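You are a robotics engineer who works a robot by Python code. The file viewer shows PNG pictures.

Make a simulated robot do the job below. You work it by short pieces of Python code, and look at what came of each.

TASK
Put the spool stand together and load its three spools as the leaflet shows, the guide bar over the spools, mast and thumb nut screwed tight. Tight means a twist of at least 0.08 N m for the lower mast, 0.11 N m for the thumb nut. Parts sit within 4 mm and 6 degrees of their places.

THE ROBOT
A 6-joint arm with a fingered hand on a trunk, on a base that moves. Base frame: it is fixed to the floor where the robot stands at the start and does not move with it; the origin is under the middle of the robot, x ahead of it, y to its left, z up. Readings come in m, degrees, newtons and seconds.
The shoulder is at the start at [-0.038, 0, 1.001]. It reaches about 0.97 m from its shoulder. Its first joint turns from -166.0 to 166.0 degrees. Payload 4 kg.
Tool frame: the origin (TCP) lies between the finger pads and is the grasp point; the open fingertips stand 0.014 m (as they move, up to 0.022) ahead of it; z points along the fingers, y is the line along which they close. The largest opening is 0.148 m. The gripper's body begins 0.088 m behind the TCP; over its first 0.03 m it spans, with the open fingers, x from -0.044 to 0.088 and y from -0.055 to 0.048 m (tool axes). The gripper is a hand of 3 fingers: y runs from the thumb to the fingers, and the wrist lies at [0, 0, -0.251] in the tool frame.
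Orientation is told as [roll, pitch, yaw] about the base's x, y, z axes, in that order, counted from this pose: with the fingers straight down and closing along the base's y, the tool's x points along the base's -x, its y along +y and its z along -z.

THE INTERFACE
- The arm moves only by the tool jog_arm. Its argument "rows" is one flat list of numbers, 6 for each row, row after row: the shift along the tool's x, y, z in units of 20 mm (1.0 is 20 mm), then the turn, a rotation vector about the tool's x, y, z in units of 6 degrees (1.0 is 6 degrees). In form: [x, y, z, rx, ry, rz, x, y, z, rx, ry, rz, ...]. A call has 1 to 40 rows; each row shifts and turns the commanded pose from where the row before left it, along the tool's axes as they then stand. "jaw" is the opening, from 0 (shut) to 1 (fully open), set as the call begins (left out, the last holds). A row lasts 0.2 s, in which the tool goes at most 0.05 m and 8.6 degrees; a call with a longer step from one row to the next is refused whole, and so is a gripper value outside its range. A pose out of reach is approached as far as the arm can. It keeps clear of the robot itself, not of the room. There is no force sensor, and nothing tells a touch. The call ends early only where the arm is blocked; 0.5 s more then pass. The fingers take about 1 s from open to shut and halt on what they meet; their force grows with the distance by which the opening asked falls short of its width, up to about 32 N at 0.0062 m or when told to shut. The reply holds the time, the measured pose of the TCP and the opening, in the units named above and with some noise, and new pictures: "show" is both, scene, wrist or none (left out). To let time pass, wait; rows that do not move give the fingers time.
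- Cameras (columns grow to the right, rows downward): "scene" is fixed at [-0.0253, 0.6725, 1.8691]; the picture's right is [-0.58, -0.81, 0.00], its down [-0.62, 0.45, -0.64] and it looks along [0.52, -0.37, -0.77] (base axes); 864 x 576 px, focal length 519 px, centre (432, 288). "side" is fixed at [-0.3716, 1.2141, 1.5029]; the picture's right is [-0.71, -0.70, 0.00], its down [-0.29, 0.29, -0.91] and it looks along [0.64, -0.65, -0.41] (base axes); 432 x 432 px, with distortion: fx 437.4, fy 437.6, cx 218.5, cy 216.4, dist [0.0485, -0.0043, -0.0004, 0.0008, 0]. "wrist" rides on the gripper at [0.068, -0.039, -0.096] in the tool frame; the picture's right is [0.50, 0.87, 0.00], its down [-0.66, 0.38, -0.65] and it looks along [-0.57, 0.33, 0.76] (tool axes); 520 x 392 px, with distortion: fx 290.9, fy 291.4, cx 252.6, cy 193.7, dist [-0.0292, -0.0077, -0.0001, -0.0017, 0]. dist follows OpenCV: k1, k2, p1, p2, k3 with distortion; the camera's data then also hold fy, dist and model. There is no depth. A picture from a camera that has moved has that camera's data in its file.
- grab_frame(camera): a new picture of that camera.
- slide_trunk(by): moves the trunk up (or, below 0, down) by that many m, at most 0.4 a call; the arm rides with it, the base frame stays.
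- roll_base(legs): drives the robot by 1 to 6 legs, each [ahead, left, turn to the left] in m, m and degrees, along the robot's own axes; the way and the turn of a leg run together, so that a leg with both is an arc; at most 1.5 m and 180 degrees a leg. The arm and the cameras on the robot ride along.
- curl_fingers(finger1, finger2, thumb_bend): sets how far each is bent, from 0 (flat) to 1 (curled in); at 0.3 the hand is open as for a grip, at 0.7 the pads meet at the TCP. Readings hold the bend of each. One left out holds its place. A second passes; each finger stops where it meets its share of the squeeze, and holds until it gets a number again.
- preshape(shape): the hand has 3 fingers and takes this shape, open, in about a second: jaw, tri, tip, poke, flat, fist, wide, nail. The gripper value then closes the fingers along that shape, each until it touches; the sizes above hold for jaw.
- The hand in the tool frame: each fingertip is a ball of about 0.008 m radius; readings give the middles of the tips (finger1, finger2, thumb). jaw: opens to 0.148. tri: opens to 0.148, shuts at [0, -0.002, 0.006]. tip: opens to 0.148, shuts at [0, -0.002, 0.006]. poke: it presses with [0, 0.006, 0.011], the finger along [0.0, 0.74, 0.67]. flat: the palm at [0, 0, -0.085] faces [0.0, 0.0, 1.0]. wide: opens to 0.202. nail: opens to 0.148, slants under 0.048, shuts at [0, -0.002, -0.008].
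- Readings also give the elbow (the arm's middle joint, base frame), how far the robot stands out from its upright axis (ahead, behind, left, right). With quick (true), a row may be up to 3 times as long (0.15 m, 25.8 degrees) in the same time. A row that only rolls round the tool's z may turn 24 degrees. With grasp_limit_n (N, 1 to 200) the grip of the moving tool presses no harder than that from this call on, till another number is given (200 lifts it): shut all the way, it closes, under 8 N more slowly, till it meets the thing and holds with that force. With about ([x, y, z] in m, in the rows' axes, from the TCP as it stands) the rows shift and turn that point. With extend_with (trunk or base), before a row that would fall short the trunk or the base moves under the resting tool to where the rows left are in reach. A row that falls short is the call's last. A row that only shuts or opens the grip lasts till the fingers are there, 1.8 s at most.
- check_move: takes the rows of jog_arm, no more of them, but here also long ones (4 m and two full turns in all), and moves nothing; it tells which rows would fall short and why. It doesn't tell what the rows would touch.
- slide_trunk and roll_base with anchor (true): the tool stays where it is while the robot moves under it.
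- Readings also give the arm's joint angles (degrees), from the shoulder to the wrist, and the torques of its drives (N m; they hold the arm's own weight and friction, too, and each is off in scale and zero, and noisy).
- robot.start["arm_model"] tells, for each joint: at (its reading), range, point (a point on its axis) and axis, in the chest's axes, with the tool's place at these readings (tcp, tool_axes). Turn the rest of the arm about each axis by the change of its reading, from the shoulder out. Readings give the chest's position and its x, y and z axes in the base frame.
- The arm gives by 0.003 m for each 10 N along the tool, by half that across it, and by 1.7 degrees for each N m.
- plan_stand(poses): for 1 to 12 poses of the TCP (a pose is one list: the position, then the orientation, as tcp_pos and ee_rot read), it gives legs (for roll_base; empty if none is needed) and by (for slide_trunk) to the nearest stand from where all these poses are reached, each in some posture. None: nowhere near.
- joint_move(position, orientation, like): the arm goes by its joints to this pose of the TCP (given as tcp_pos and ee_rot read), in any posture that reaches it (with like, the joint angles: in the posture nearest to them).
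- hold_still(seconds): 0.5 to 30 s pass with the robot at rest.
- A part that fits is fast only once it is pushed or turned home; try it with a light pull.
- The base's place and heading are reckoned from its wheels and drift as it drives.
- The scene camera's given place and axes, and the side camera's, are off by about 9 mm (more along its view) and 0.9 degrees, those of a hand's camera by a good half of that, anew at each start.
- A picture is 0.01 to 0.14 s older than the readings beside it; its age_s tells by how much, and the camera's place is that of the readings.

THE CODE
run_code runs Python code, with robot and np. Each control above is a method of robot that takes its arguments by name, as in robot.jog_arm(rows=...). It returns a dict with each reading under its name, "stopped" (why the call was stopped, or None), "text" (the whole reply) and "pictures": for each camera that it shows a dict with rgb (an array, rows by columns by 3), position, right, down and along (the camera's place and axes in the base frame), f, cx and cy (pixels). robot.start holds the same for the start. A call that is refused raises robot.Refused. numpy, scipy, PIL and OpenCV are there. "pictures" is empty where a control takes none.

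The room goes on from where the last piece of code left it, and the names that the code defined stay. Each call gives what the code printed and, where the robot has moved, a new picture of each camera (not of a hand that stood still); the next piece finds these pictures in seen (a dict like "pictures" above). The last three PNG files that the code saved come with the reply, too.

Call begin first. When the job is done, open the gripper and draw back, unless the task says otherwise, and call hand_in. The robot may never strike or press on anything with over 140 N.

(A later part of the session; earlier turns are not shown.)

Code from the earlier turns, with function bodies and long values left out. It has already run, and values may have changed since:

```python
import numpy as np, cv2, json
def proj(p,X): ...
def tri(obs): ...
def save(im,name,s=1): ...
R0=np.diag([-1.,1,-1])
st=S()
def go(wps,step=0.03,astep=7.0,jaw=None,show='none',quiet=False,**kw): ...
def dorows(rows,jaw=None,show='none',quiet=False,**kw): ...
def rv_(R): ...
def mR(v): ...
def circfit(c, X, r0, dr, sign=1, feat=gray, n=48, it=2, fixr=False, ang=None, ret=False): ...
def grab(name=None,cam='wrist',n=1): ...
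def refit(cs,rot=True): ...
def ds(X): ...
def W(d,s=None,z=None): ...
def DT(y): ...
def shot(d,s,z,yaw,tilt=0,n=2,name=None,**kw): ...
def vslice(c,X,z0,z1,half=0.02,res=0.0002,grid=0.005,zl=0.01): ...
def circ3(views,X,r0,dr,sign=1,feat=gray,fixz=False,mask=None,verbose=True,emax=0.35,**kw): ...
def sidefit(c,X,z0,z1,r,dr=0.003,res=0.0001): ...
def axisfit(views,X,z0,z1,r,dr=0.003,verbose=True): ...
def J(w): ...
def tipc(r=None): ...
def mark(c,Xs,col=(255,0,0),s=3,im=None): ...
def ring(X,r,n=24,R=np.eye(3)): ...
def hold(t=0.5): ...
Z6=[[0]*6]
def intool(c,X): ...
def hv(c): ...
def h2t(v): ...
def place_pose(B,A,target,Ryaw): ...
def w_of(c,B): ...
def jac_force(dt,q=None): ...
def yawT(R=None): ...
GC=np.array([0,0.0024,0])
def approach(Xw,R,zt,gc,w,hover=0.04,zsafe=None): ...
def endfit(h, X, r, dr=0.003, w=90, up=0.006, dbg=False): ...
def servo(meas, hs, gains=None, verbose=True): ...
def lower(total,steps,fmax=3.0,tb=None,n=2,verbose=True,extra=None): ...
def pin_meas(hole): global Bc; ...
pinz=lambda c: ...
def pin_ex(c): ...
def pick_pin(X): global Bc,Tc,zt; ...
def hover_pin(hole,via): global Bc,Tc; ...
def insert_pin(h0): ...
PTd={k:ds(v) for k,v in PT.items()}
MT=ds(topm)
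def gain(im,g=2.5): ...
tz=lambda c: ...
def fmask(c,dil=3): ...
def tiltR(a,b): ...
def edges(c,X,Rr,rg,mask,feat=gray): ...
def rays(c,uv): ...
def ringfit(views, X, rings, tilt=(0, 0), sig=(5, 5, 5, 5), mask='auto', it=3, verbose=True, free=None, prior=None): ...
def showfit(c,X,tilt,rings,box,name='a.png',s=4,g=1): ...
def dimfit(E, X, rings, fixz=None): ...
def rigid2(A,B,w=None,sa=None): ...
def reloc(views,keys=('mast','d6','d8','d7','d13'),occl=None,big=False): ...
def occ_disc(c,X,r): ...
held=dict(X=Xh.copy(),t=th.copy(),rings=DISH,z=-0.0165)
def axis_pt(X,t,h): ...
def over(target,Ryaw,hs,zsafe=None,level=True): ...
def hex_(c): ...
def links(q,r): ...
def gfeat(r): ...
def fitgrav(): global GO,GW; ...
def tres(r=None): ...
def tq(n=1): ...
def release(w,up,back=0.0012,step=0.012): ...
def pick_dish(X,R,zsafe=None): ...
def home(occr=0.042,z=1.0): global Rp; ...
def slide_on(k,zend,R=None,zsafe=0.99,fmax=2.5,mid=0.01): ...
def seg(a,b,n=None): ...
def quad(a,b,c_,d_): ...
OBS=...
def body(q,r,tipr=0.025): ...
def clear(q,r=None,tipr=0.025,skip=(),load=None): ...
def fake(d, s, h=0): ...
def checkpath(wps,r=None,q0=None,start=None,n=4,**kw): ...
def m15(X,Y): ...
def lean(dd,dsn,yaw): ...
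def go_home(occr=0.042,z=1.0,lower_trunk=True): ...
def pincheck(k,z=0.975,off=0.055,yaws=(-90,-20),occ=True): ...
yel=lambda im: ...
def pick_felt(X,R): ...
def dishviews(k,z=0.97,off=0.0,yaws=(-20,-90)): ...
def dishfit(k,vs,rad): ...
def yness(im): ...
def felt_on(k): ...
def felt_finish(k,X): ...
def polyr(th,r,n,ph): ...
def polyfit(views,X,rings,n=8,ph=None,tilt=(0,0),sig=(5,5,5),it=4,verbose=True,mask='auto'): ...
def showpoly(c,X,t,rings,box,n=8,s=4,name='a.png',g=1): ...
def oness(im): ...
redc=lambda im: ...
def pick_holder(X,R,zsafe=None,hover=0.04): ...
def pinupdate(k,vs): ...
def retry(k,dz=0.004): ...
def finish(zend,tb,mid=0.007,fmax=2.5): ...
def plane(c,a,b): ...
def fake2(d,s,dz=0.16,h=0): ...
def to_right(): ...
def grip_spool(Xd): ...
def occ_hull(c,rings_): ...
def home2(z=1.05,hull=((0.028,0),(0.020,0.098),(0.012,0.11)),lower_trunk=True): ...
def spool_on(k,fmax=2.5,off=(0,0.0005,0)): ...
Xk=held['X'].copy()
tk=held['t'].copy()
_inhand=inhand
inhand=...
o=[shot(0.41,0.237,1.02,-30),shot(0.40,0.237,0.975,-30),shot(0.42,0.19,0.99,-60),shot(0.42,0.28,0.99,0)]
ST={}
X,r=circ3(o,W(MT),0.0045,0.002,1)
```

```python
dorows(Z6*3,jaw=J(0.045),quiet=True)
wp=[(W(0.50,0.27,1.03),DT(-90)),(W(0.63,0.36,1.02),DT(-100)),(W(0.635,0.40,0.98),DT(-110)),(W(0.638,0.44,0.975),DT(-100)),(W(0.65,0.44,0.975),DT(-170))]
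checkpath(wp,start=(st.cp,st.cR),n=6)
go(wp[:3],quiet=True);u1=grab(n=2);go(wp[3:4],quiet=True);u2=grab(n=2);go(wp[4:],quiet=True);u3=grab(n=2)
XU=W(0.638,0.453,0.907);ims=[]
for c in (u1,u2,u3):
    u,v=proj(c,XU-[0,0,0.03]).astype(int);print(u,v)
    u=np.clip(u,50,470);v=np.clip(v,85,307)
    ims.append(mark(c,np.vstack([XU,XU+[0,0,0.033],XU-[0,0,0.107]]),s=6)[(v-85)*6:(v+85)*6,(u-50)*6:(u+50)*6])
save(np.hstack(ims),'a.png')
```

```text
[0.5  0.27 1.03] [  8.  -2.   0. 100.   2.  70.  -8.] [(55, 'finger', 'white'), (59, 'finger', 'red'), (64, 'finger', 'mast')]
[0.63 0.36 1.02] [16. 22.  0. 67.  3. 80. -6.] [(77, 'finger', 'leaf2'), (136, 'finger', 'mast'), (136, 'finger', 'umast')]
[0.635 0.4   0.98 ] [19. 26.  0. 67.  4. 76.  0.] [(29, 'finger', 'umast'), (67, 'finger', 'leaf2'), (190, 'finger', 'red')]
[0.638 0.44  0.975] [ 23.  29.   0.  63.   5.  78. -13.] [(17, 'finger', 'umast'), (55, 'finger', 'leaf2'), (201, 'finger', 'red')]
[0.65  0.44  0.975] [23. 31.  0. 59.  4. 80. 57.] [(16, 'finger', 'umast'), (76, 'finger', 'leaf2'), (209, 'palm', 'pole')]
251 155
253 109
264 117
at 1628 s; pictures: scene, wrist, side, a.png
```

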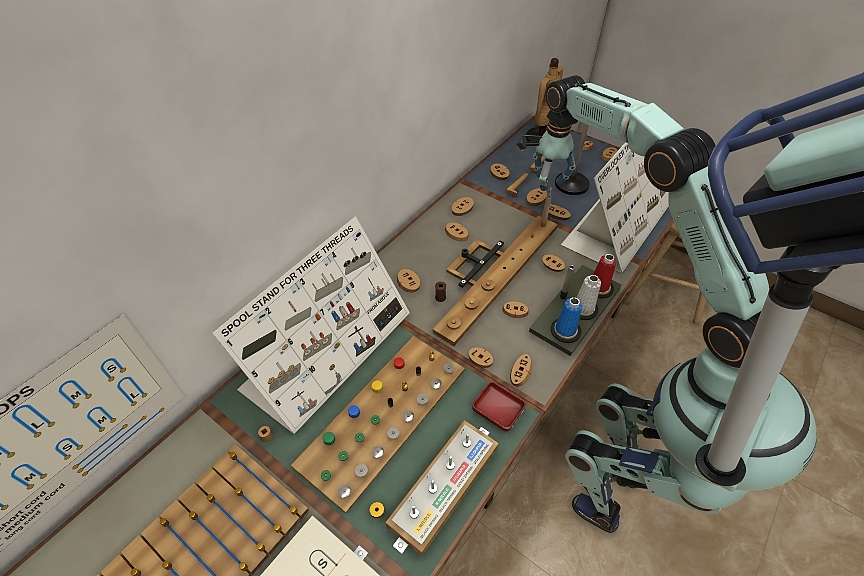

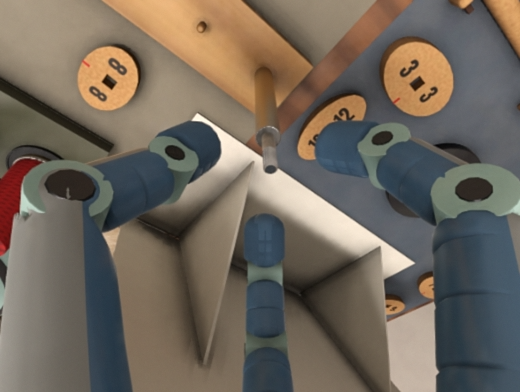

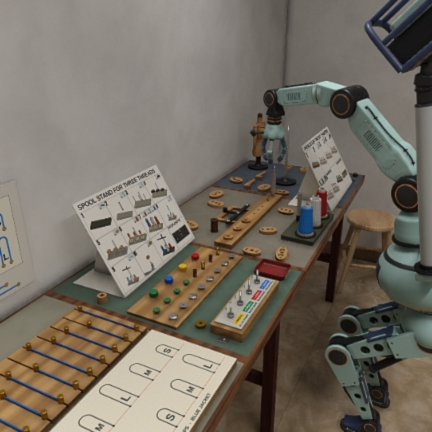

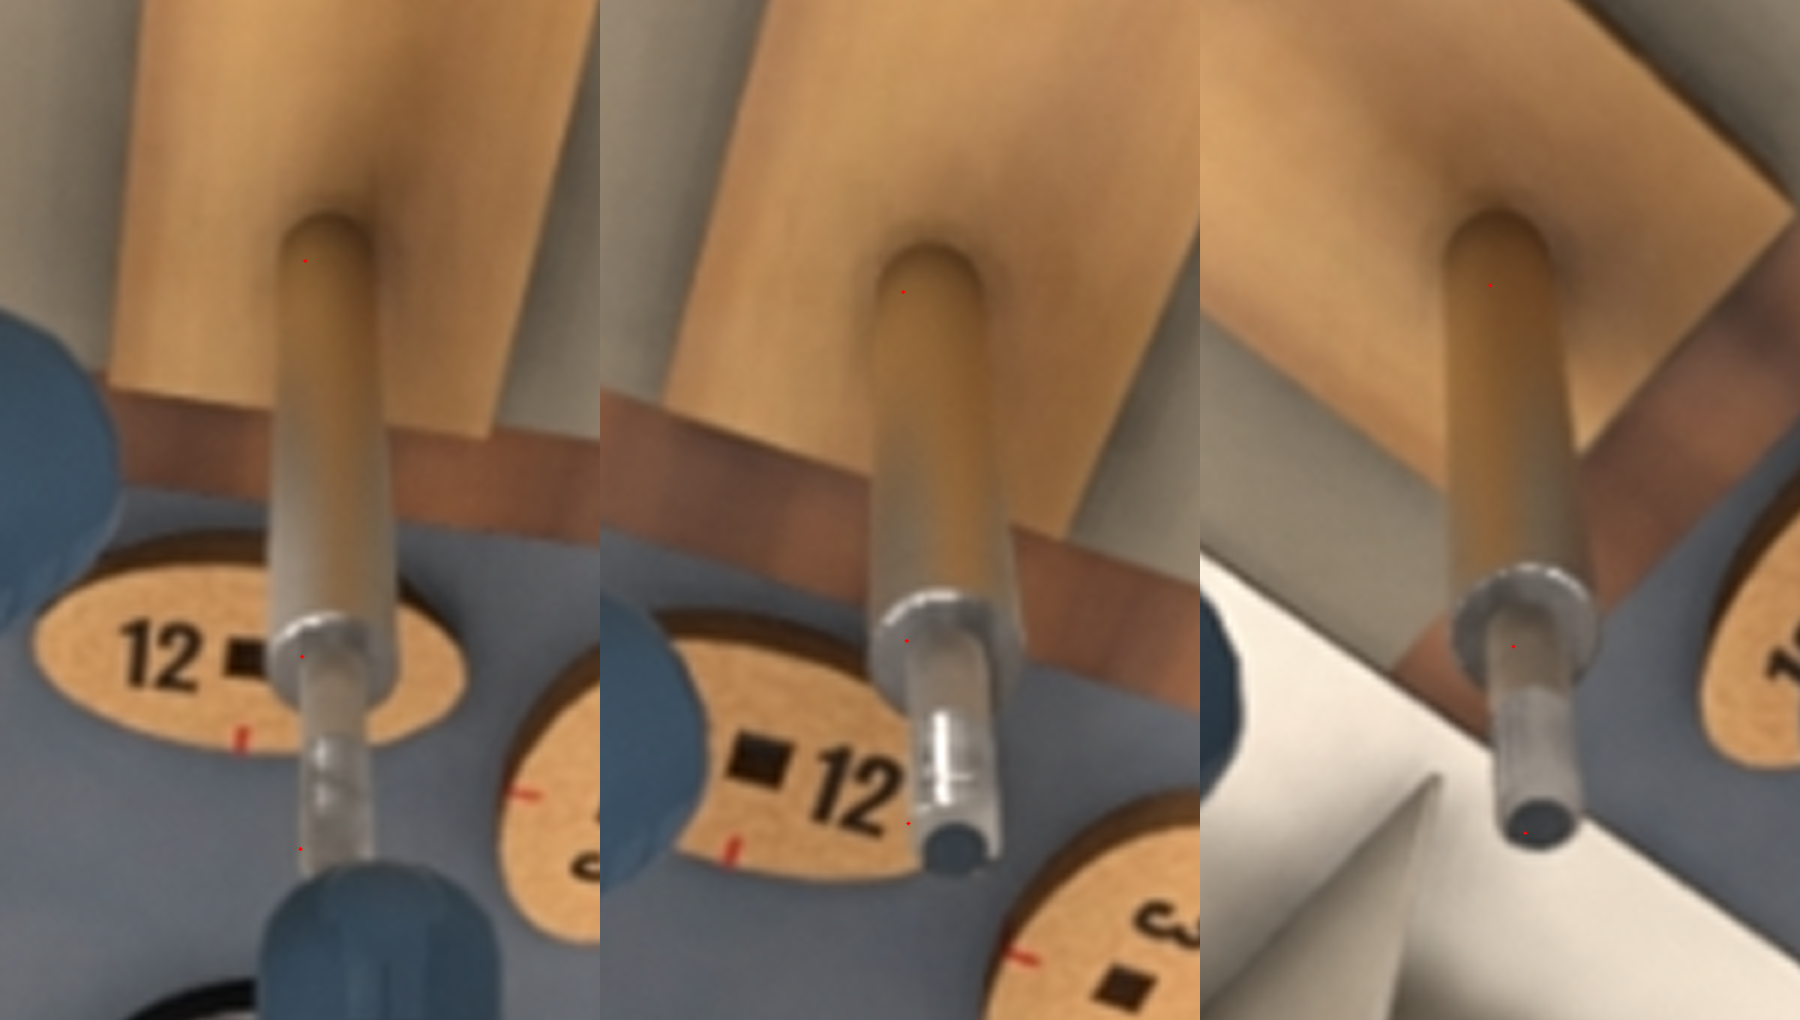

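```python
P1=lambda x,y:np.array([201+(x+0.5)/6-0.5,70+(y+0.5)/6-0.5]);P2=lambda x,y:np.array([203+(x-600+0.5)/6-0.5,24+(y+0.5)/6-0.5]);P3=lambda x,y:np.array([214+(x-1200+0.5)/6-0.5,32+(y+0.5)/6-0.5])
Tt,e=tri([(u2,P2(954,848)),(u3,P3(1539,822))]);print('top',ds(Tt),e)
Ts,e=tri([(u1,P1(333,663)),(u2,P2(947,650)),(u3,P3(1525,626))]);print('shoulder',ds(Ts),e)
Tb,e=tri([(u1,P1(327,252)),(u2,P2(928,290)),(u3,P3(1497,258))]);print('foot',ds(Tb),e)
A1=axisfit([u1,u2,u3],Ts,0.87,0.895,0.008);A2=axisfit([u1,u2,u3],Ts,0.915,0.93,0.004);A3=axisfit([u1,u2,u3],Ts,0.805,0.83,0.008)
ims=[vslice(c,A1,0.79,0.95,0.014,0.0002,0)[0] for c in (u1,u2,u3)];save(np.hstack(ims),'a.png')
```

```text
top [0.6417 0.4513 0.944 ] [0.0002 0.0002]
shoulder [0.6416 0.4513 0.9097] [0.0001 0.0001 0.    ]
foot [0.6415 0.4516 0.7988] [0.0002 0.0002 0.0001]
axis [0.6415 0.4513 0.9097] res [-0.07  0.07  0.02] r [8.15 8.05 7.8 ]
axis [0.6422 0.4508 0.9097] res [ 2.12 -0.73 -0.1 ] r [3.85 4.   3.95]
axis [0.639  0.4539 0.9097] res [ 2.62 -0.74 -0.09] r [8.2  7.65 8.3 ]
at 1628 s; pictures: a.png
```

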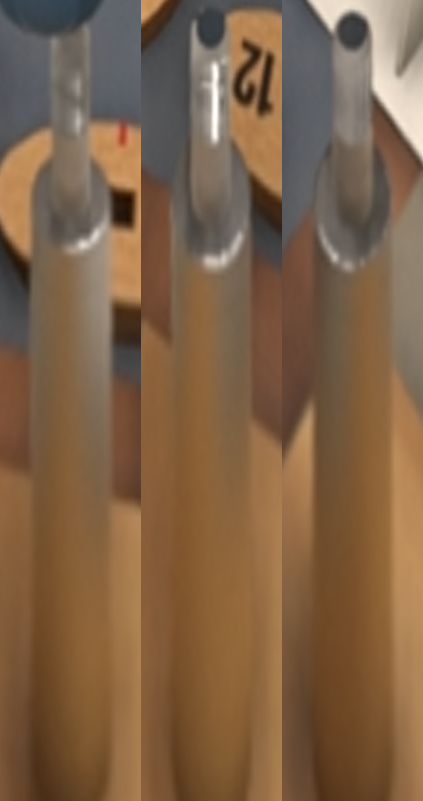

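```python
XU=np.r_[Ts[:2],0.7988];Ru=DT(-100)
dorows(Z6*3,jaw=J(0.036),quiet=True)
checkpath([(np.r_[XU[:2],0.975],Ru),(np.r_[XU[:2],0.872],Ru)],start=(st.cp,st.cR),skip=('umast',))
go((np.r_[XU[:2],0.975]-Ru@GC,Ru),quiet=True)
c=approach(XU,Ru,0.873,[0,0.002,0],0.036,hover=0.05)
ug=c
print(np.round(intool(c,XU+[0,0,0.068])*1e3,2))
save(mark(c,np.vstack([ring(XU,0.008,12),ring(Ts,0.008,12),ring(Ts,0.004,8),ring(Tt,0.004,8)]),s=3)[60*3:392*3,160*3:370*3],'a.png')
```

```text
[0.642 0.451 0.975] [ 24.  31.   0.  60.   5.  79. -14.] [(59, 'finger', 'leaf2'), (186, 'finger', 'pole'), (212, 'finger', 'red')]
[0.642 0.451 0.872] [ 23.  35.   0.  70.   5.  65. -15.] [(63, 'palm', 'leaf2'), (186, 'finger', 'pole'), (192, 'cam', 'mast')]
approach err [-0.21 -0.82 -0.7 ]
[0.79 2.32 5.5 ]
at 1635 s; pictures: scene, wrist, side, a.png
```

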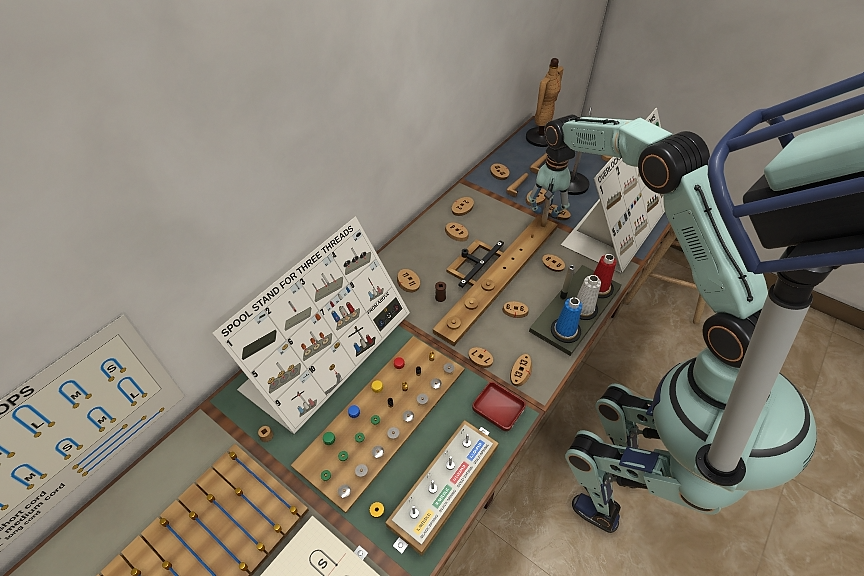

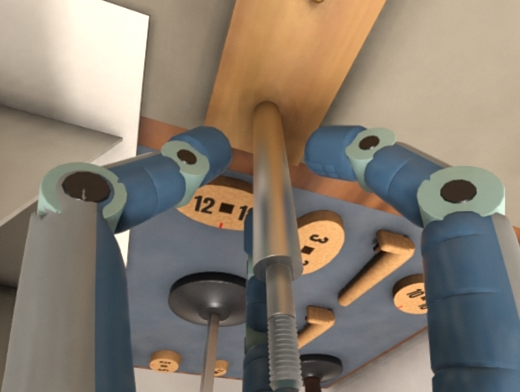

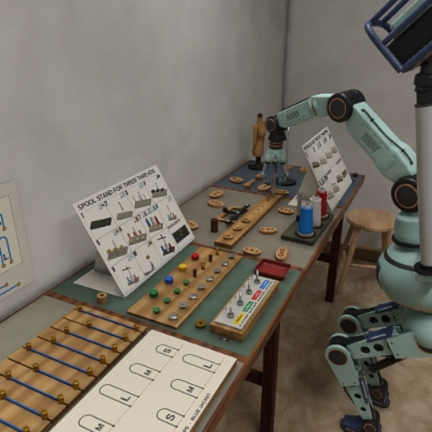

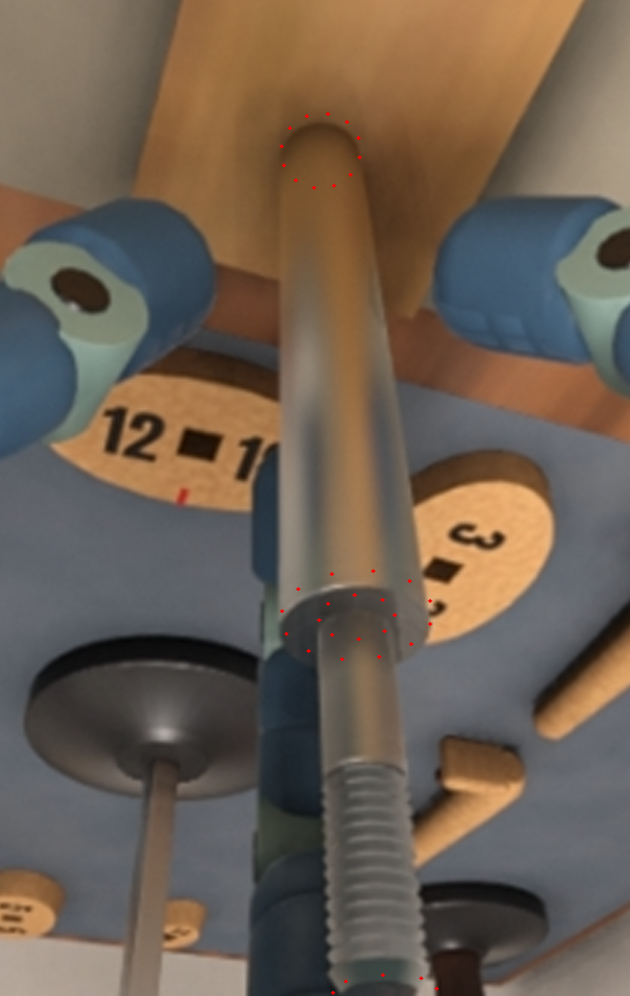

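```python
h=hv(ug);Bf=R0.T@intool(ug,XU);Bs=R0.T@intool(ug,Ts);print(Bf,Bs)
def calz(h,B,up):
    B=B.copy()
    for it in range(3):
        Y,sc_=endfit(h,B,0.008,up=up)
        v=B-h['position'];vr=v[:2]/np.linalg.norm(v[:2]);k=v[2]/np.linalg.norm(v[:2])
        dr=(Y-B)[:2]@vr;B[2]-=dr*k*0.9
    print('z',B[2],'lat',np.round((Y-B)*1e3,2),sc_);return B
Bf2=calz(h,Bf,0.01);Bs2=calz(h,Bs,-0.01)
UM=dict(f=Bf2.copy(),s=Bs2.copy())
def uminhand(c,verbose=True):
    h=hv(c);UM['f'],a=endfit(h,UM['f'],0.008,up=0.012,dr=0.0025);UM['s'],b=endfit(h,UM['s'],0.008,up=-0.01,dr=0.0025)
    d=UM['s']-UM['f'];t=np.degrees(d[:2]/d[2])
    if verbose: print('foot',np.round(UM['f']*1e3,2),'sh',np.round(UM['s']*1e3,2),'tilt',np.round(t,2),round(a),round(b))
    return UM['f'],t
uminhand(ug)
tb=tq(4)
dorows(Z6*4,jaw=0.0,grasp_limit_n=20,quiet=True);g0=grab(n=2);print(st.r['opening'],tipc(),np.round(jac_force(tq(4)-tb)[:3],1));uminhand(g0)
for i in range(3):
    go((st.cp+[0,0,0.003],st.cR),quiet=True);F=jac_force(tq(3)-tb)[:3];c=grab();print(np.round(F,1),np.round((c['fp']-g0['fp'])*1e3,1));uminhand(c)
    if F[2]>8: break
```

```text
[-0.0009  0.0022 -0.0735] [-0.0007  0.0024  0.0374]
z -0.0694585119643469 lat [ 0.3  -0.2  -0.23] 18.19198
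z 0.03937477346972759 lat [ 0.3  -0.15 -0.09] 67.05101
foot [ -0.74   1.92 -69.46] sh [-0.5   2.14 39.37] tilt [0.13 0.12] 19 67
0.0095 (array([0.0008, 0.0006, 0.0057]), np.float64(0.012462839628092758)) [-1.6 -0.2  0.9]
foot [ -0.84   1.27 -69.46] sh [-0.6   0.84 39.37] tilt [ 0.13 -0.23] 18 58
[-0.9 -0.   0.9] [-0.2 -0.   3.1]
foot [  1.36   2.67 -69.46] sh [-0.45  1.54 39.37] tilt [-0.95 -0.6 ] 11 57
[-0.7 -0.   0.7] [0.2 0.3 6.8]
foot [  1.01   2.32 -69.46] sh [-0.25  1.99 39.37] tilt [-0.66 -0.17] 12 50
[-1.4 -0.1  0.8] [-0.1  0.6  9.9]
foot [ -0.74   1.27 -69.46] sh [-0.65  1.74 39.37] tilt [0.05 0.25] 13 46
at 1645 s; pictures: scene, wrist, side
```

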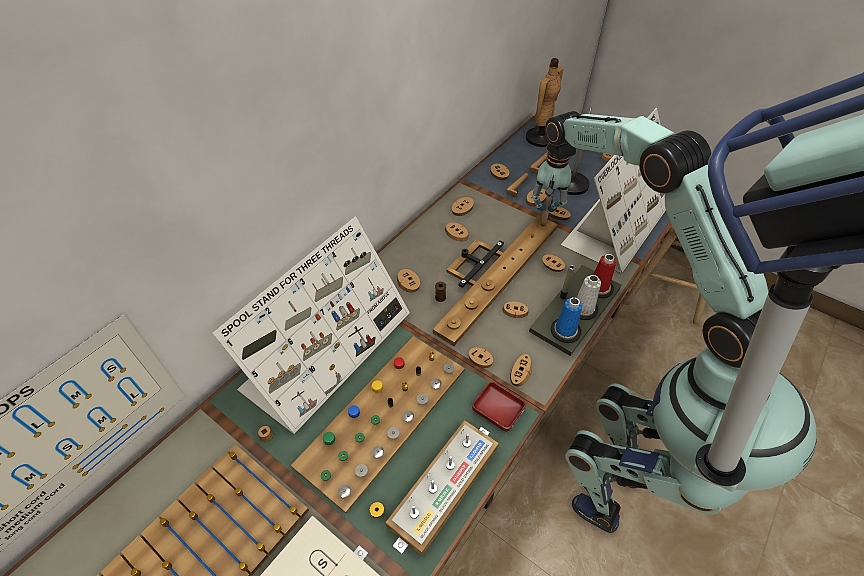

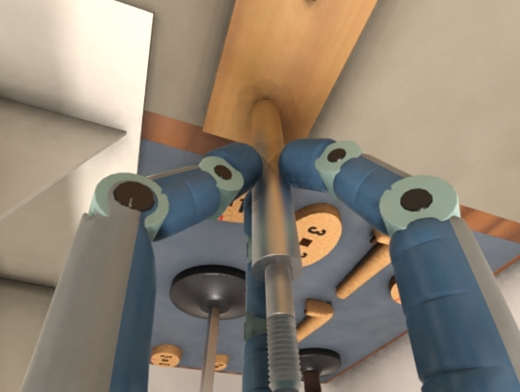

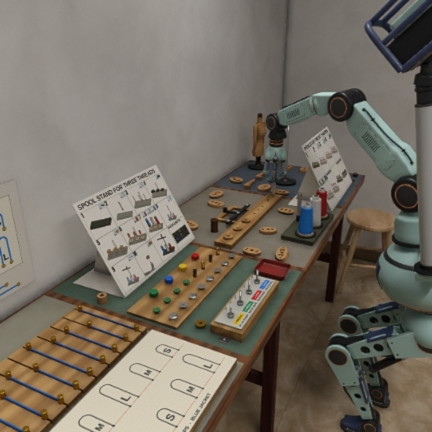

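```python
ims=[]
for i in range(3):
    go((st.cp+[0,0,0.008],st.cR),step=0.004,quiet=True);F=jac_force(tq(3)-tb)[:3];c=grab(n=2);print(np.round(F,1),np.round((c['fp']-g0['fp'])*1e3,1))
    ims.append(cv2.resize(c['rgb'][65:135,240:295],None,fx=9,fy=9,interpolation=cv2.INTER_CUBIC))
go((st.cp+[0,0,0.04],st.cR),step=0.01,quiet=True)
go((W(0.70,0.40,1.0),st.cR),step=0.02,quiet=True);hold();c=grab(n=3);uminhand(c)
ims.append(cv2.resize(c['rgb'][65:135,240:295],None,fx=9,fy=9,interpolation=cv2.INTER_CUBIC))
save(np.hstack(ims),'a.png')
```

```text
[ 0.9 -0.1  0.7] [ 0.2  1.1 17.5]
[ 0.2 -0.2  0.6] [ 0.2  0.7 25.5]
[-0.4  0.2  0.7] [-0.   0.2 32.7]
foot [ -0.94   0.12 -69.46] sh [-0.45  2.44 39.37] tilt [0.26 1.22] 13 42
at 1653 s; pictures: scene, wrist, side, a.png
```

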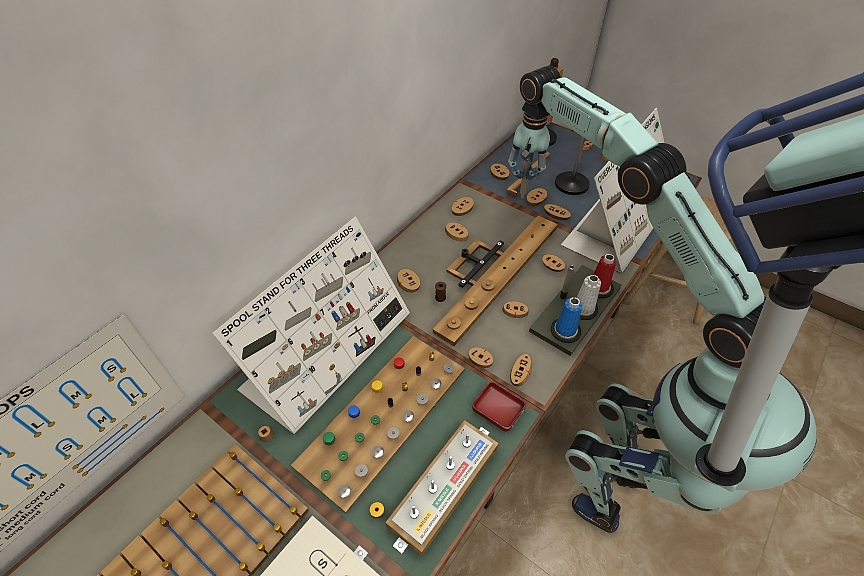

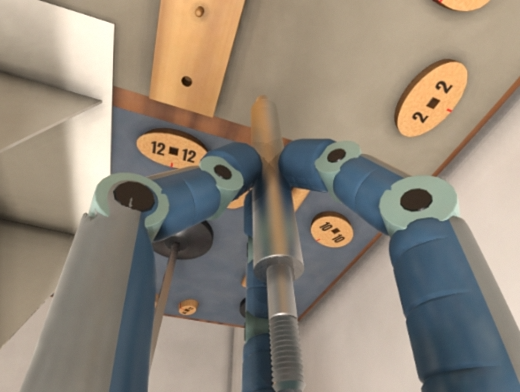

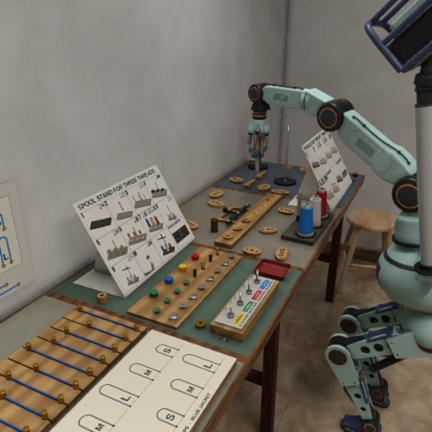

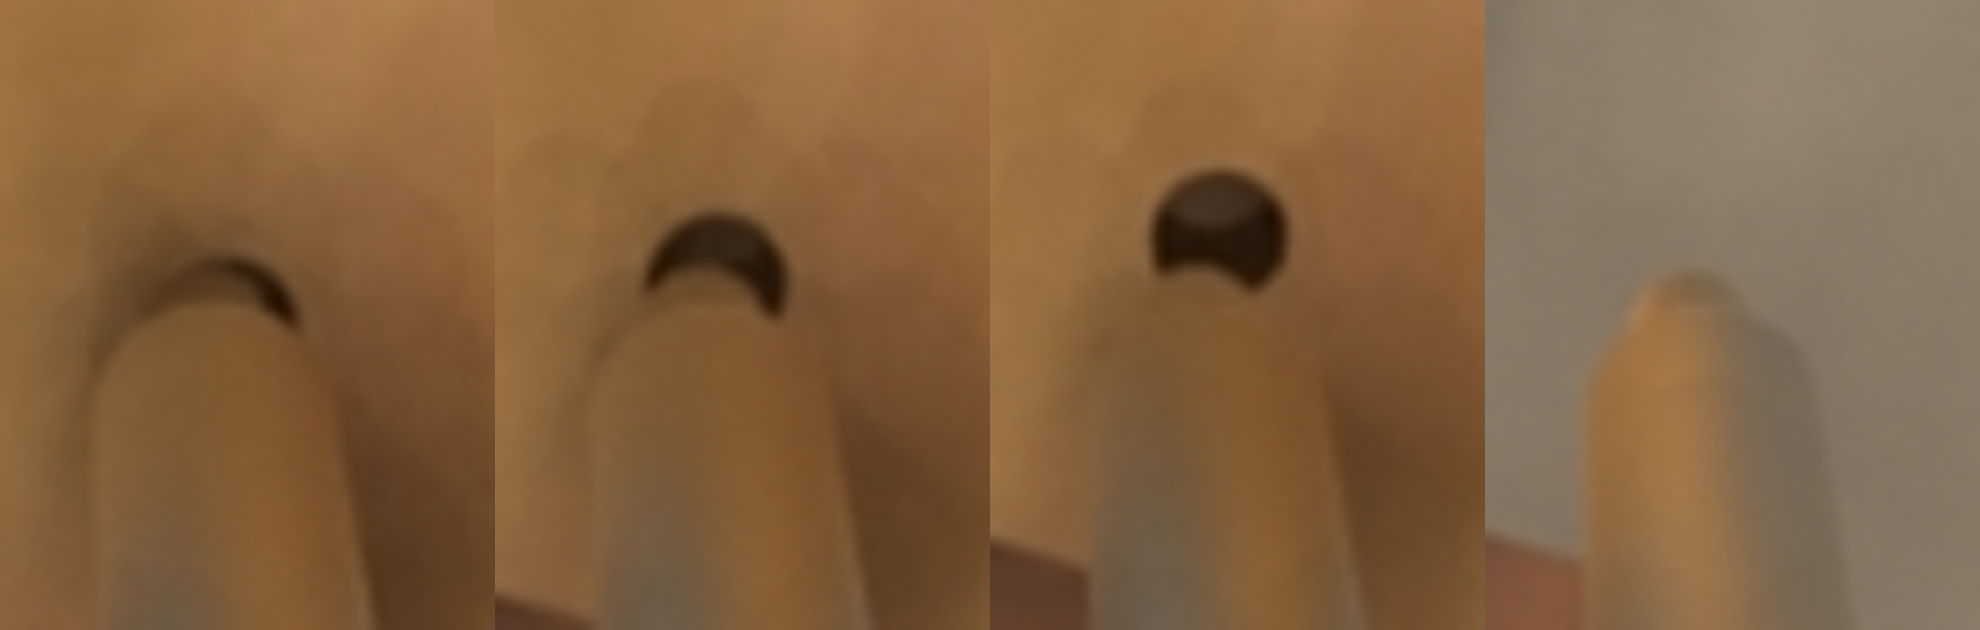

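```python
del OBS['umast']
go([(W(0.66,0.36,1.05),DT(-100)),(W(0.50,0.27,1.05),DT(-90))],step=0.02,quiet=True)
vs=[]
for y in (-100,-30,-65):
    a=np.radians(y+30);vs.append(shot(MT[0]+0.022*np.cos(a),MT[1]-0.022*np.sin(a),1.035,y,n=3))
refit(vs,rot=False)
for c in vs: print(proj(c,W(MT)),np.round((circfit(c,W(MT),0.0045,0.002,1,it=3)[0]-W(MT))*1e3,2));uminhand(c)
save(np.hstack([cv2.resize(c['rgb'][45:135,235:300],None,fx=9,fy=9,interpolation=cv2.INTER_CUBIC) for c in vs]),'a.png')
```

```text
refit [-1.6445 -0.2424 -0.7606] [0. 0. 0.]
[262.9372  53.2234] [0.81 0.45 0.  ]
foot [ -1.14   0.37 -69.46] sh [ 0.15  2.24 39.37] tilt [0.68 0.98] 26 41
[262.2553  53.5244] [-0.26  0.35  0.  ]
foot [ -1.09   0.37 -69.46] sh [ 0.7   0.49 39.37] tilt [0.94 0.06] 56 43
[263.2539  54.8801] [-0.12  0.65  0.  ]
foot [ -1.24   0.27 -69.46] sh [ 0.    2.29 39.37] tilt [0.65 1.06] 48 46
at 1660 s; pictures: scene, wrist, side, a.png
```

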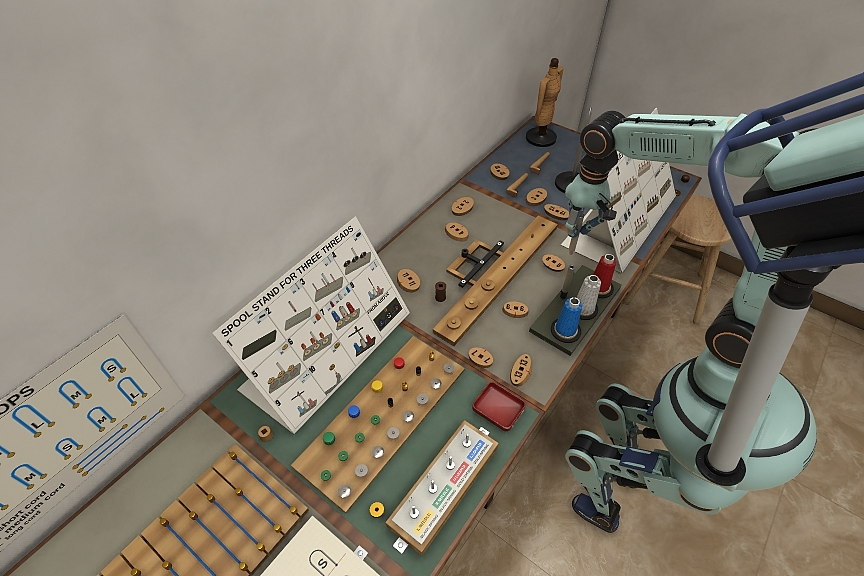

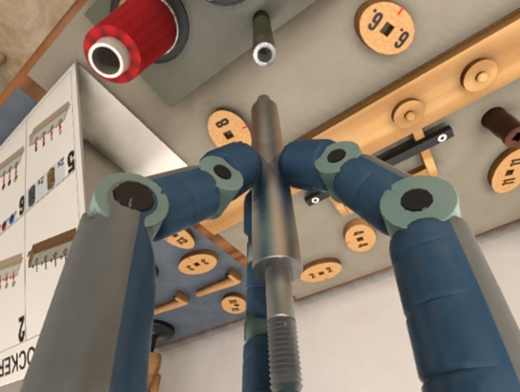

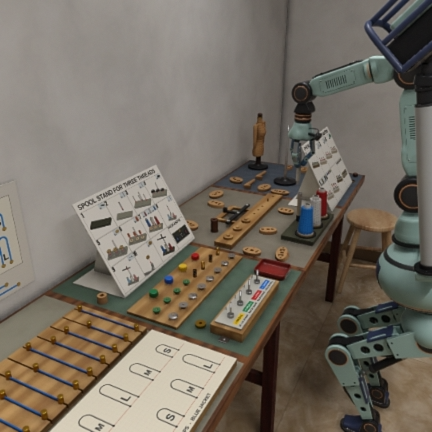

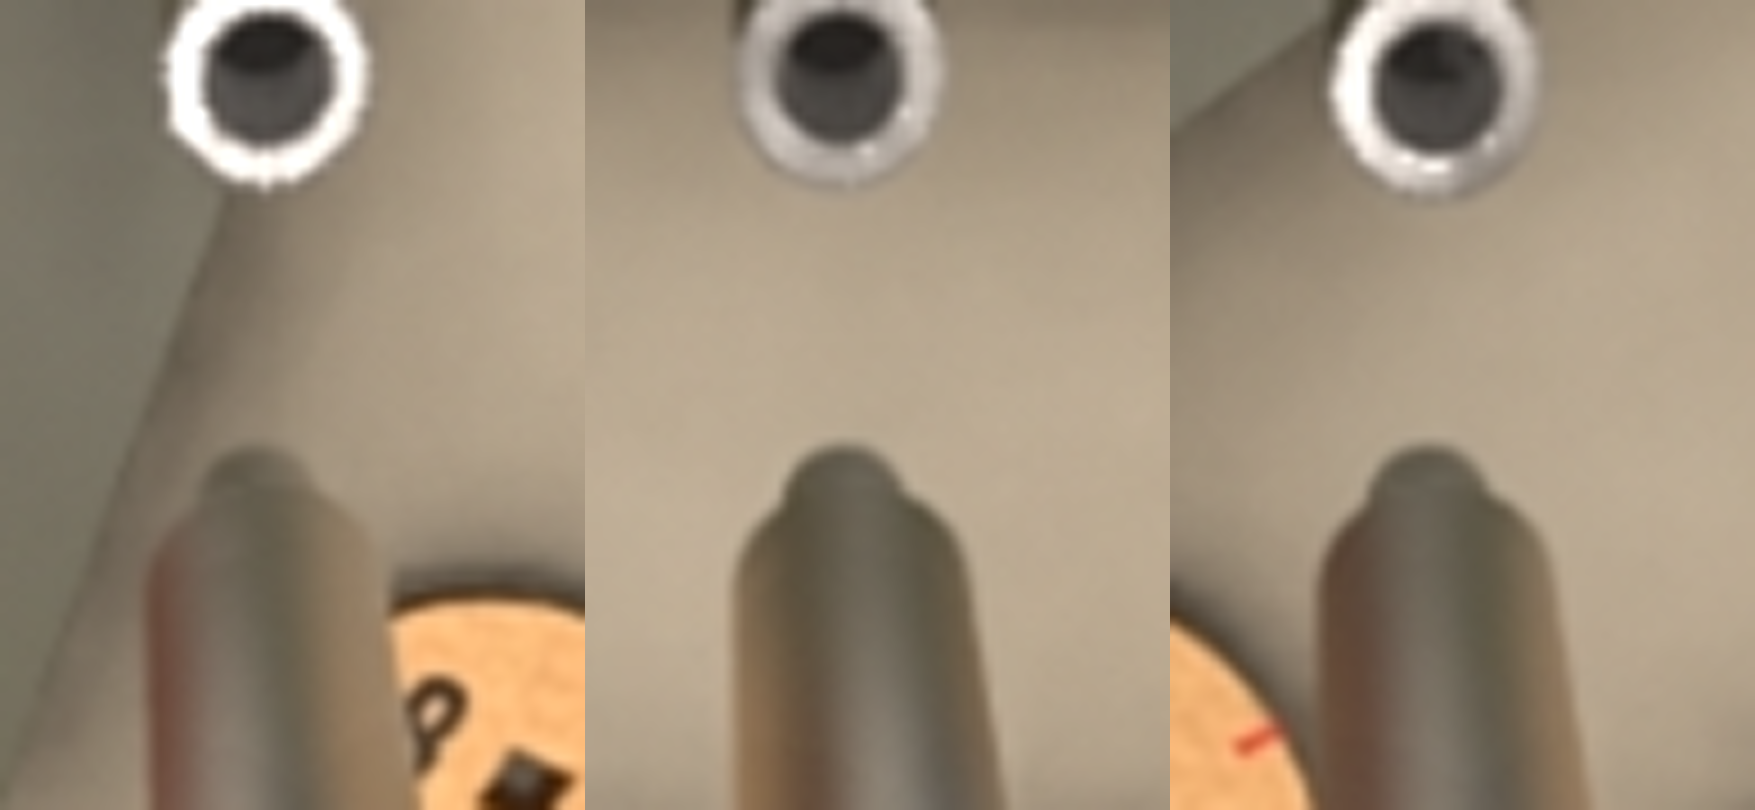

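```python
print(tipc())
h=hv(vs[1])
for z in (-0.0855,-0.0875,-0.0895,-0.0915):
    Y,sc_=endfit(h,[-0.0011,0.0003,z],0.004,dr=0.002,w=70,up=0.001);print(z,np.round(Y*1e3,2),round(sc_))
for z in (-0.0695,-0.0713):
    Y,sc_=endfit(h,[-0.0011,0.0003,z],0.008,dr=0.002,up=0.012);print(z,np.round(Y*1e3,2),round(sc_))
for zr in ((-0.06,-0.04),(0.01,0.03),(0.045,0.052)):
    e,o,w=sidefit(h,np.array([-0.001,0.0005,0]),zr[0],zr[1],0.008 if zr[0]<0.04 else 0.004);print(zr,e,round(o*1e3,2),round(w*1e3,2))
im=mark(h,np.vstack([ring(np.array([-0.0006,0.0008,0.0387]),0.008,16),ring(np.array([-0.0006,0.0008,0.0387]),0.004,8),ring(np.array([-0.0011,0.0004,-0.0713]),0.008,16)]),s=5)
save(im[80*5:300*5,220*5:330*5],'a.png')
```

```text
(array([0.0011, 0.0012, 0.0058]), np.float64(0.012611954093089014))
-0.0855 [ -1.3    0.05 -85.5 ] 64
-0.0875 [ -0.6   0.5 -87.5] 63
-0.0895 [  0.05   0.95 -89.5 ] 63
-0.0915 [  0.75   1.4  -91.5 ] 62
-0.0695 [ -1.1    0.35 -69.5 ] 56
-0.0713 [ -0.5   0.8 -71.3] 57
(-0.06, -0.04) [ 0.5732 -0.8194  0.    ] -0.1 7.8
(0.01, 0.03) [ 0.5732 -0.8194  0.    ] -0.56 7.85
(0.045, 0.052) [ 0.5732 -0.8194  0.    ] -0.8 3.8
at 1660 s; pictures: a.png
```

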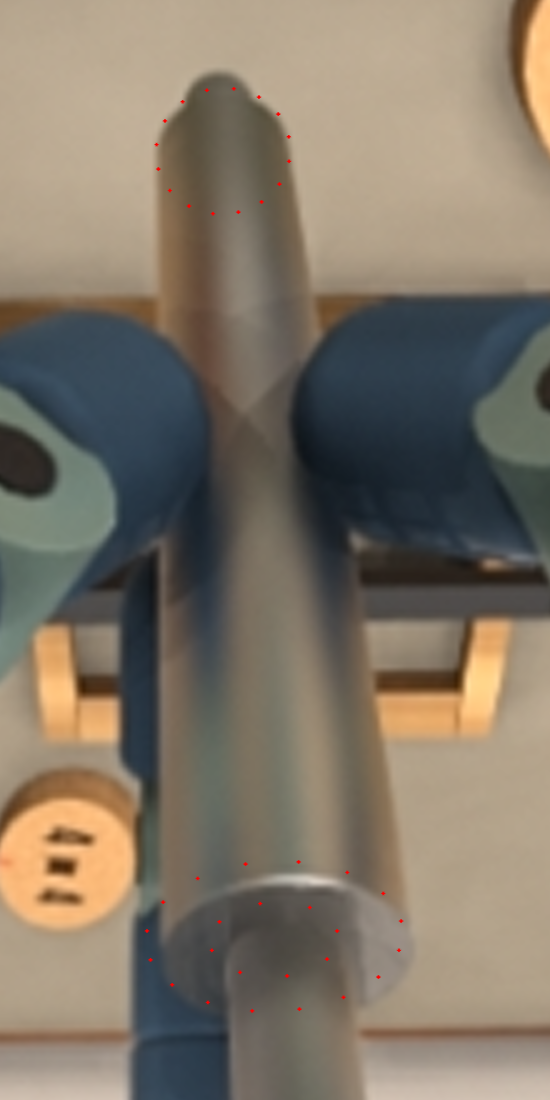

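```python
TIP=np.array([-0.00095,0.00028,-0.0865]);tU=np.array([0.6,0.9])
SK=W(MT)+[-0.0001,0.0004,0]
p,R=place_pose(TIP,axis_pt(TIP,tU,0.05),SK+[0,0,0.03],DT(-30));go((p,R),quiet=True);hold()
c=grab(n=3);st.cR=mR(0.5*rv_(c['fR']@st.cR.T))@st.cR;go((p,R),quiet=True);hold();c=grab(n=3)
Y=circfit(c,SK,0.0045,0.0015,1,it=3,fixr=True,ang=None)[0];print('socket',np.round((Y-SK)*1e3,2),'tip',np.round(endfit(hv(c),TIP,0.004,dr=0.001,w=70,up=0.001)[0]*1e3,2))
ims=[mark(c,np.vstack([ring(SK,0.0045,12),ring(w_of(c,TIP),0.004,12)]),s=9)[45*9:135*9,235*9:300*9]]
c,Bw,Tw=servo(lambda c:(w_of(c,TIP),SK),[0.015,0.008,0.005,0.003])
ims.append(mark(c,np.vstack([ring(SK,0.008,12),ring(w_of(c,TIP),0.004,12)]),s=9)[45*9:135*9,235*9:300*9])
print('axis',np.degrees(c['fR']@h2t(axis_pt(np.zeros(3),tU,1)))[:2])
save(np.hstack(ims),'a.png')
```

```text
socket [ 0.18 -0.08  0.  ] tip [ -1.05   0.88 -86.5 ]
diff [ -0.38   0.1  -29.6 ] | diff [ -0.49   0.24 -15.38] | diff [ 0.47  0.19 -7.66] | diff [-0.25 -0.43 -5.45] | final diff [-0.21 -0.5  -2.92]
axis [ 0.1953 -0.1295]
at 1668 s; pictures: scene, wrist, side, a.png
```

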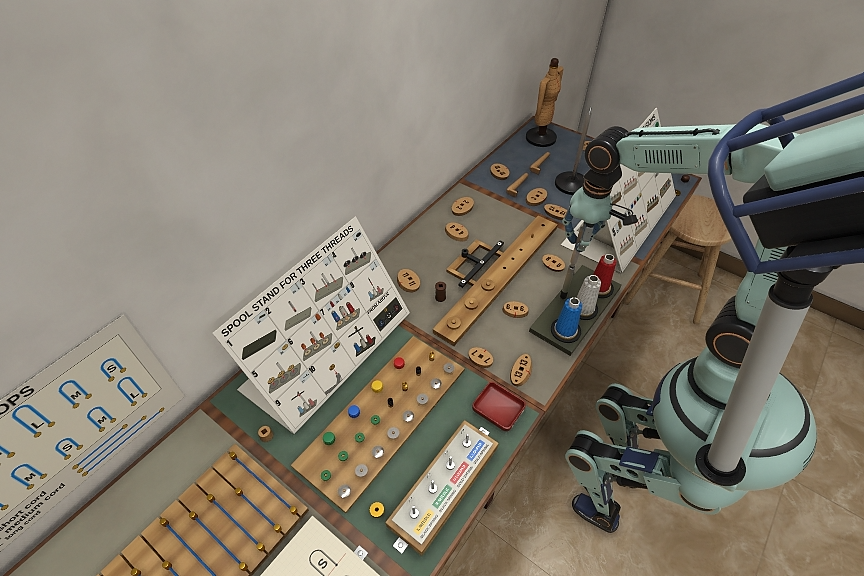

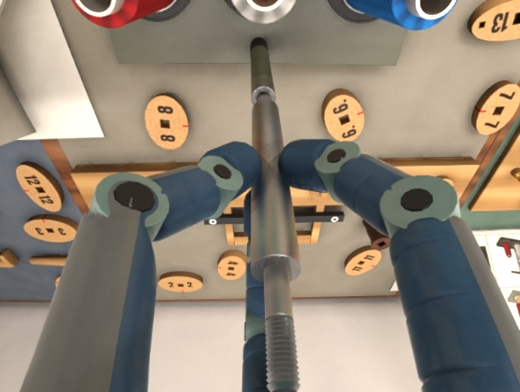

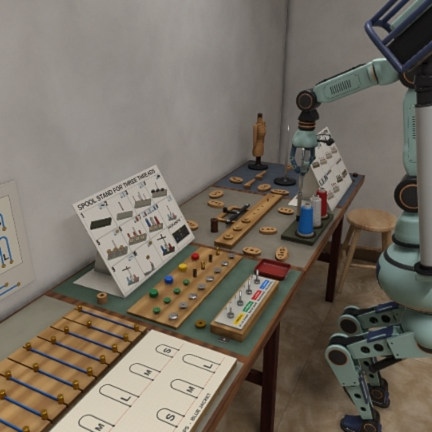

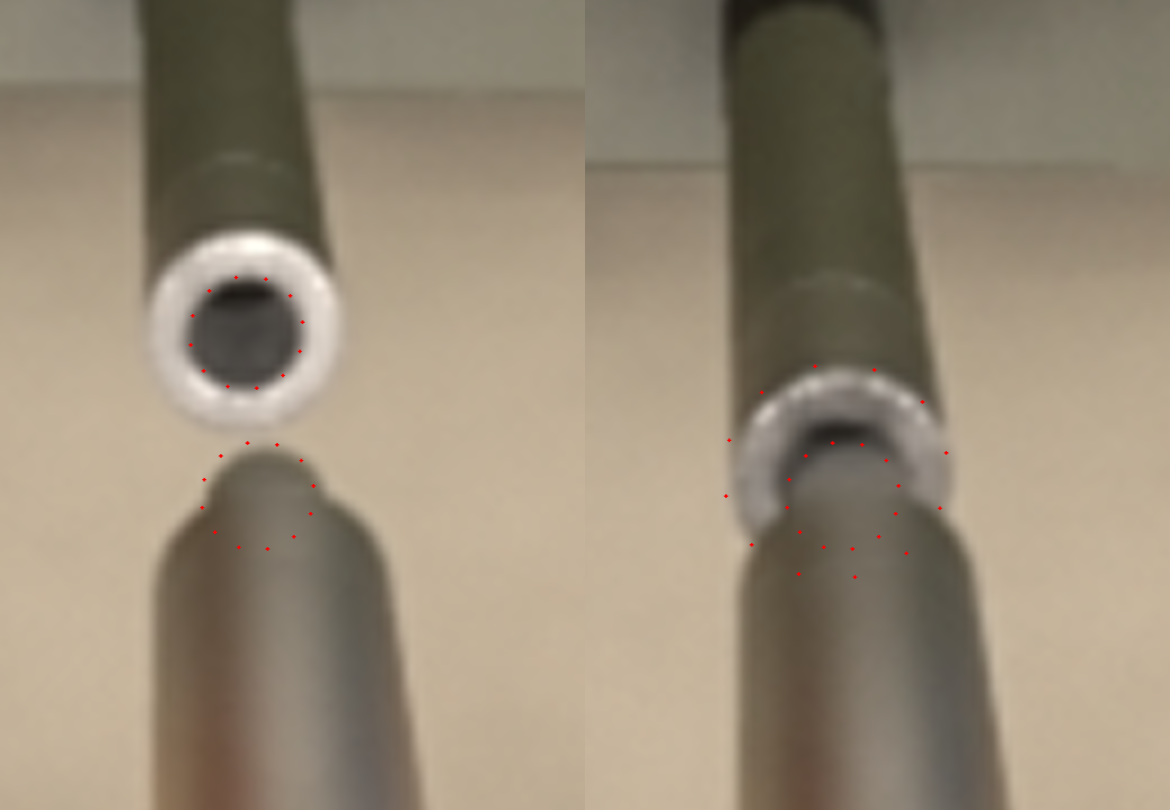

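```python
exU=lambda c:'tip %s\n'%np.round((w_of(c,TIP)-SK)*1e3,1)
hit,c,tb=lower(0,[0.0015]*6+[0.002]*7,fmax=3.0,extra=exU,n=3)
save(cv2.resize(c['rgb'][45:135,235:300],None,fx=9,fy=9,interpolation=cv2.INTER_CUBIC),'a.png')
```

```text
1.5/1.5 [ 0.9  0.4 -0.4] tip [ 0.4 -0.2  1.5]
 | 3.0/3.3 [-0.5 -0.4 -0.6] tip [-0.   0.  -0.4]
 | 4.5/4.6 [-0.2 -0.2 -0.4] tip [ 0.8  0.3 -1.7]
 | 6.0/6.3 [-0.1 -0.2 -0.5] tip [ 0.4 -0.7 -3.4]
 | 7.5/7.9 [ 0.4 -0.2 -0.4] tip [ 0.6 -0.3 -5. ]
 | 9.0/8.5 [-0.3 -0.1 -0.4] tip [ 0.3 -0.6 -5.6]
 | 11.0/11.2 [-0.6 -0.2 -0.4] tip [ 0.6  0.  -8.3]
 | 13.0/13.1 [-0.2  0.2 -0.5] tip [  0.7  -0.2 -10.2]
 | 15.0/15.8 [-0.1 -0.5 -0.6] tip [  0.9  -0.1 -12.8]
 | 17.0/17.6 [ 0.8  0.2 -0.1] tip [ -0.3   0.4 -14.7]
 | 19.0/19.5 [ 0.3  0.2 -1.8] tip [  0.1  -0.  -16.6]
 | 21.0/19.8 [-0.7 -0.3 -6.1] tip [  0.5   0.1 -16.9]
 | CONTACT
at 1691 s; pictures: scene, wrist, side, a.png
```

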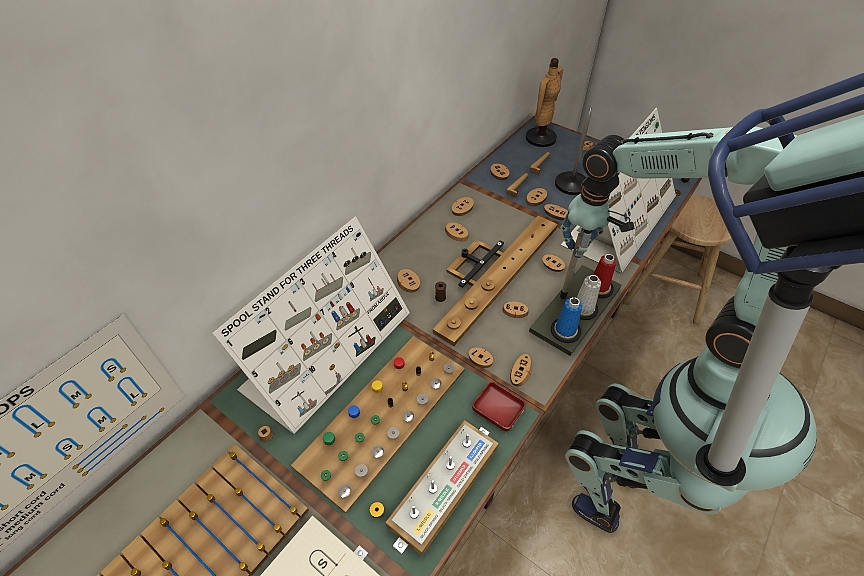

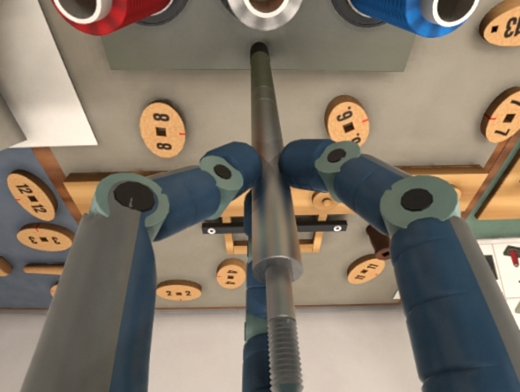

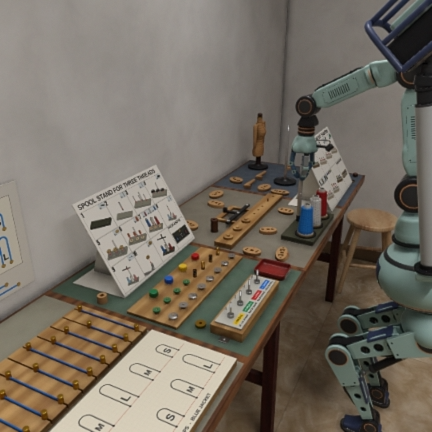

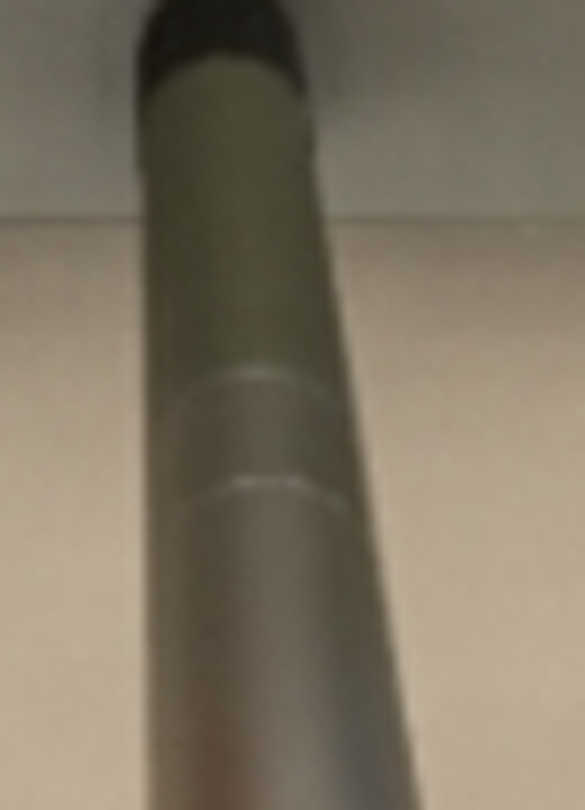

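```python
dorows(Z6*2,jaw=0.0,grasp_limit_n=200,quiet=True)
hit,c,tb=lower(0,[0.0012]*6,fmax=14.0,tb=tb,extra=exU,n=3)
zc=st.cp[2]
for i in range(9):
    go((st.cp+[0,0,0.0012],st.cR),quiet=True);F=jac_force(tq(3)-tb)[:3];c=grab();print(np.round(F,1),exU(c),end='')
    if F[2]>3.5 or (w_of(c,TIP)-SK)[2]>-0.013: break
save(cv2.resize(c['rgb'][45:135,235:300],None,fx=9,fy=9,interpolation=cv2.INTER_CUBIC),'a.png')
```

```text
1.2/0.0 [-0.4  0.1 -6.4] tip [  0.8  -0.2 -16.9]
 | 2.4/0.1 [-0.3 -0.1 -8.7] tip [  0.8  -0.1 -17. ]
 | 3.6/0.2 [ -0.    0.4 -11.6] tip [  1.5   0.5 -17.1]
 | 4.8/0.2 [ -0.7   0.2 -14.2] tip [  1.5   0.7 -17. ]
 | CONTACT
[  0.3  -0.1 -12. ] tip [  1.3   0.5 -17.2]
[-1.7  0.8 -9.6] tip [  1.    0.6 -17.1]
[ 0.1  0.4 -6.8] tip [  1.1   0.6 -16.9]
[-0.3 -0.  -4.5] tip [  1.5   0.9 -16.6]
[-0.1 -0.3 -2. ] tip [  1.5   0.8 -16.6]
[ 0.5 -0.1  1.4] tip [  1.4   0.7 -16.5]
[-1.4  1.2  4.3] tip [  1.1   0.6 -16.5]
at 1715 s; pictures: scene, wrist, side, a.png
```

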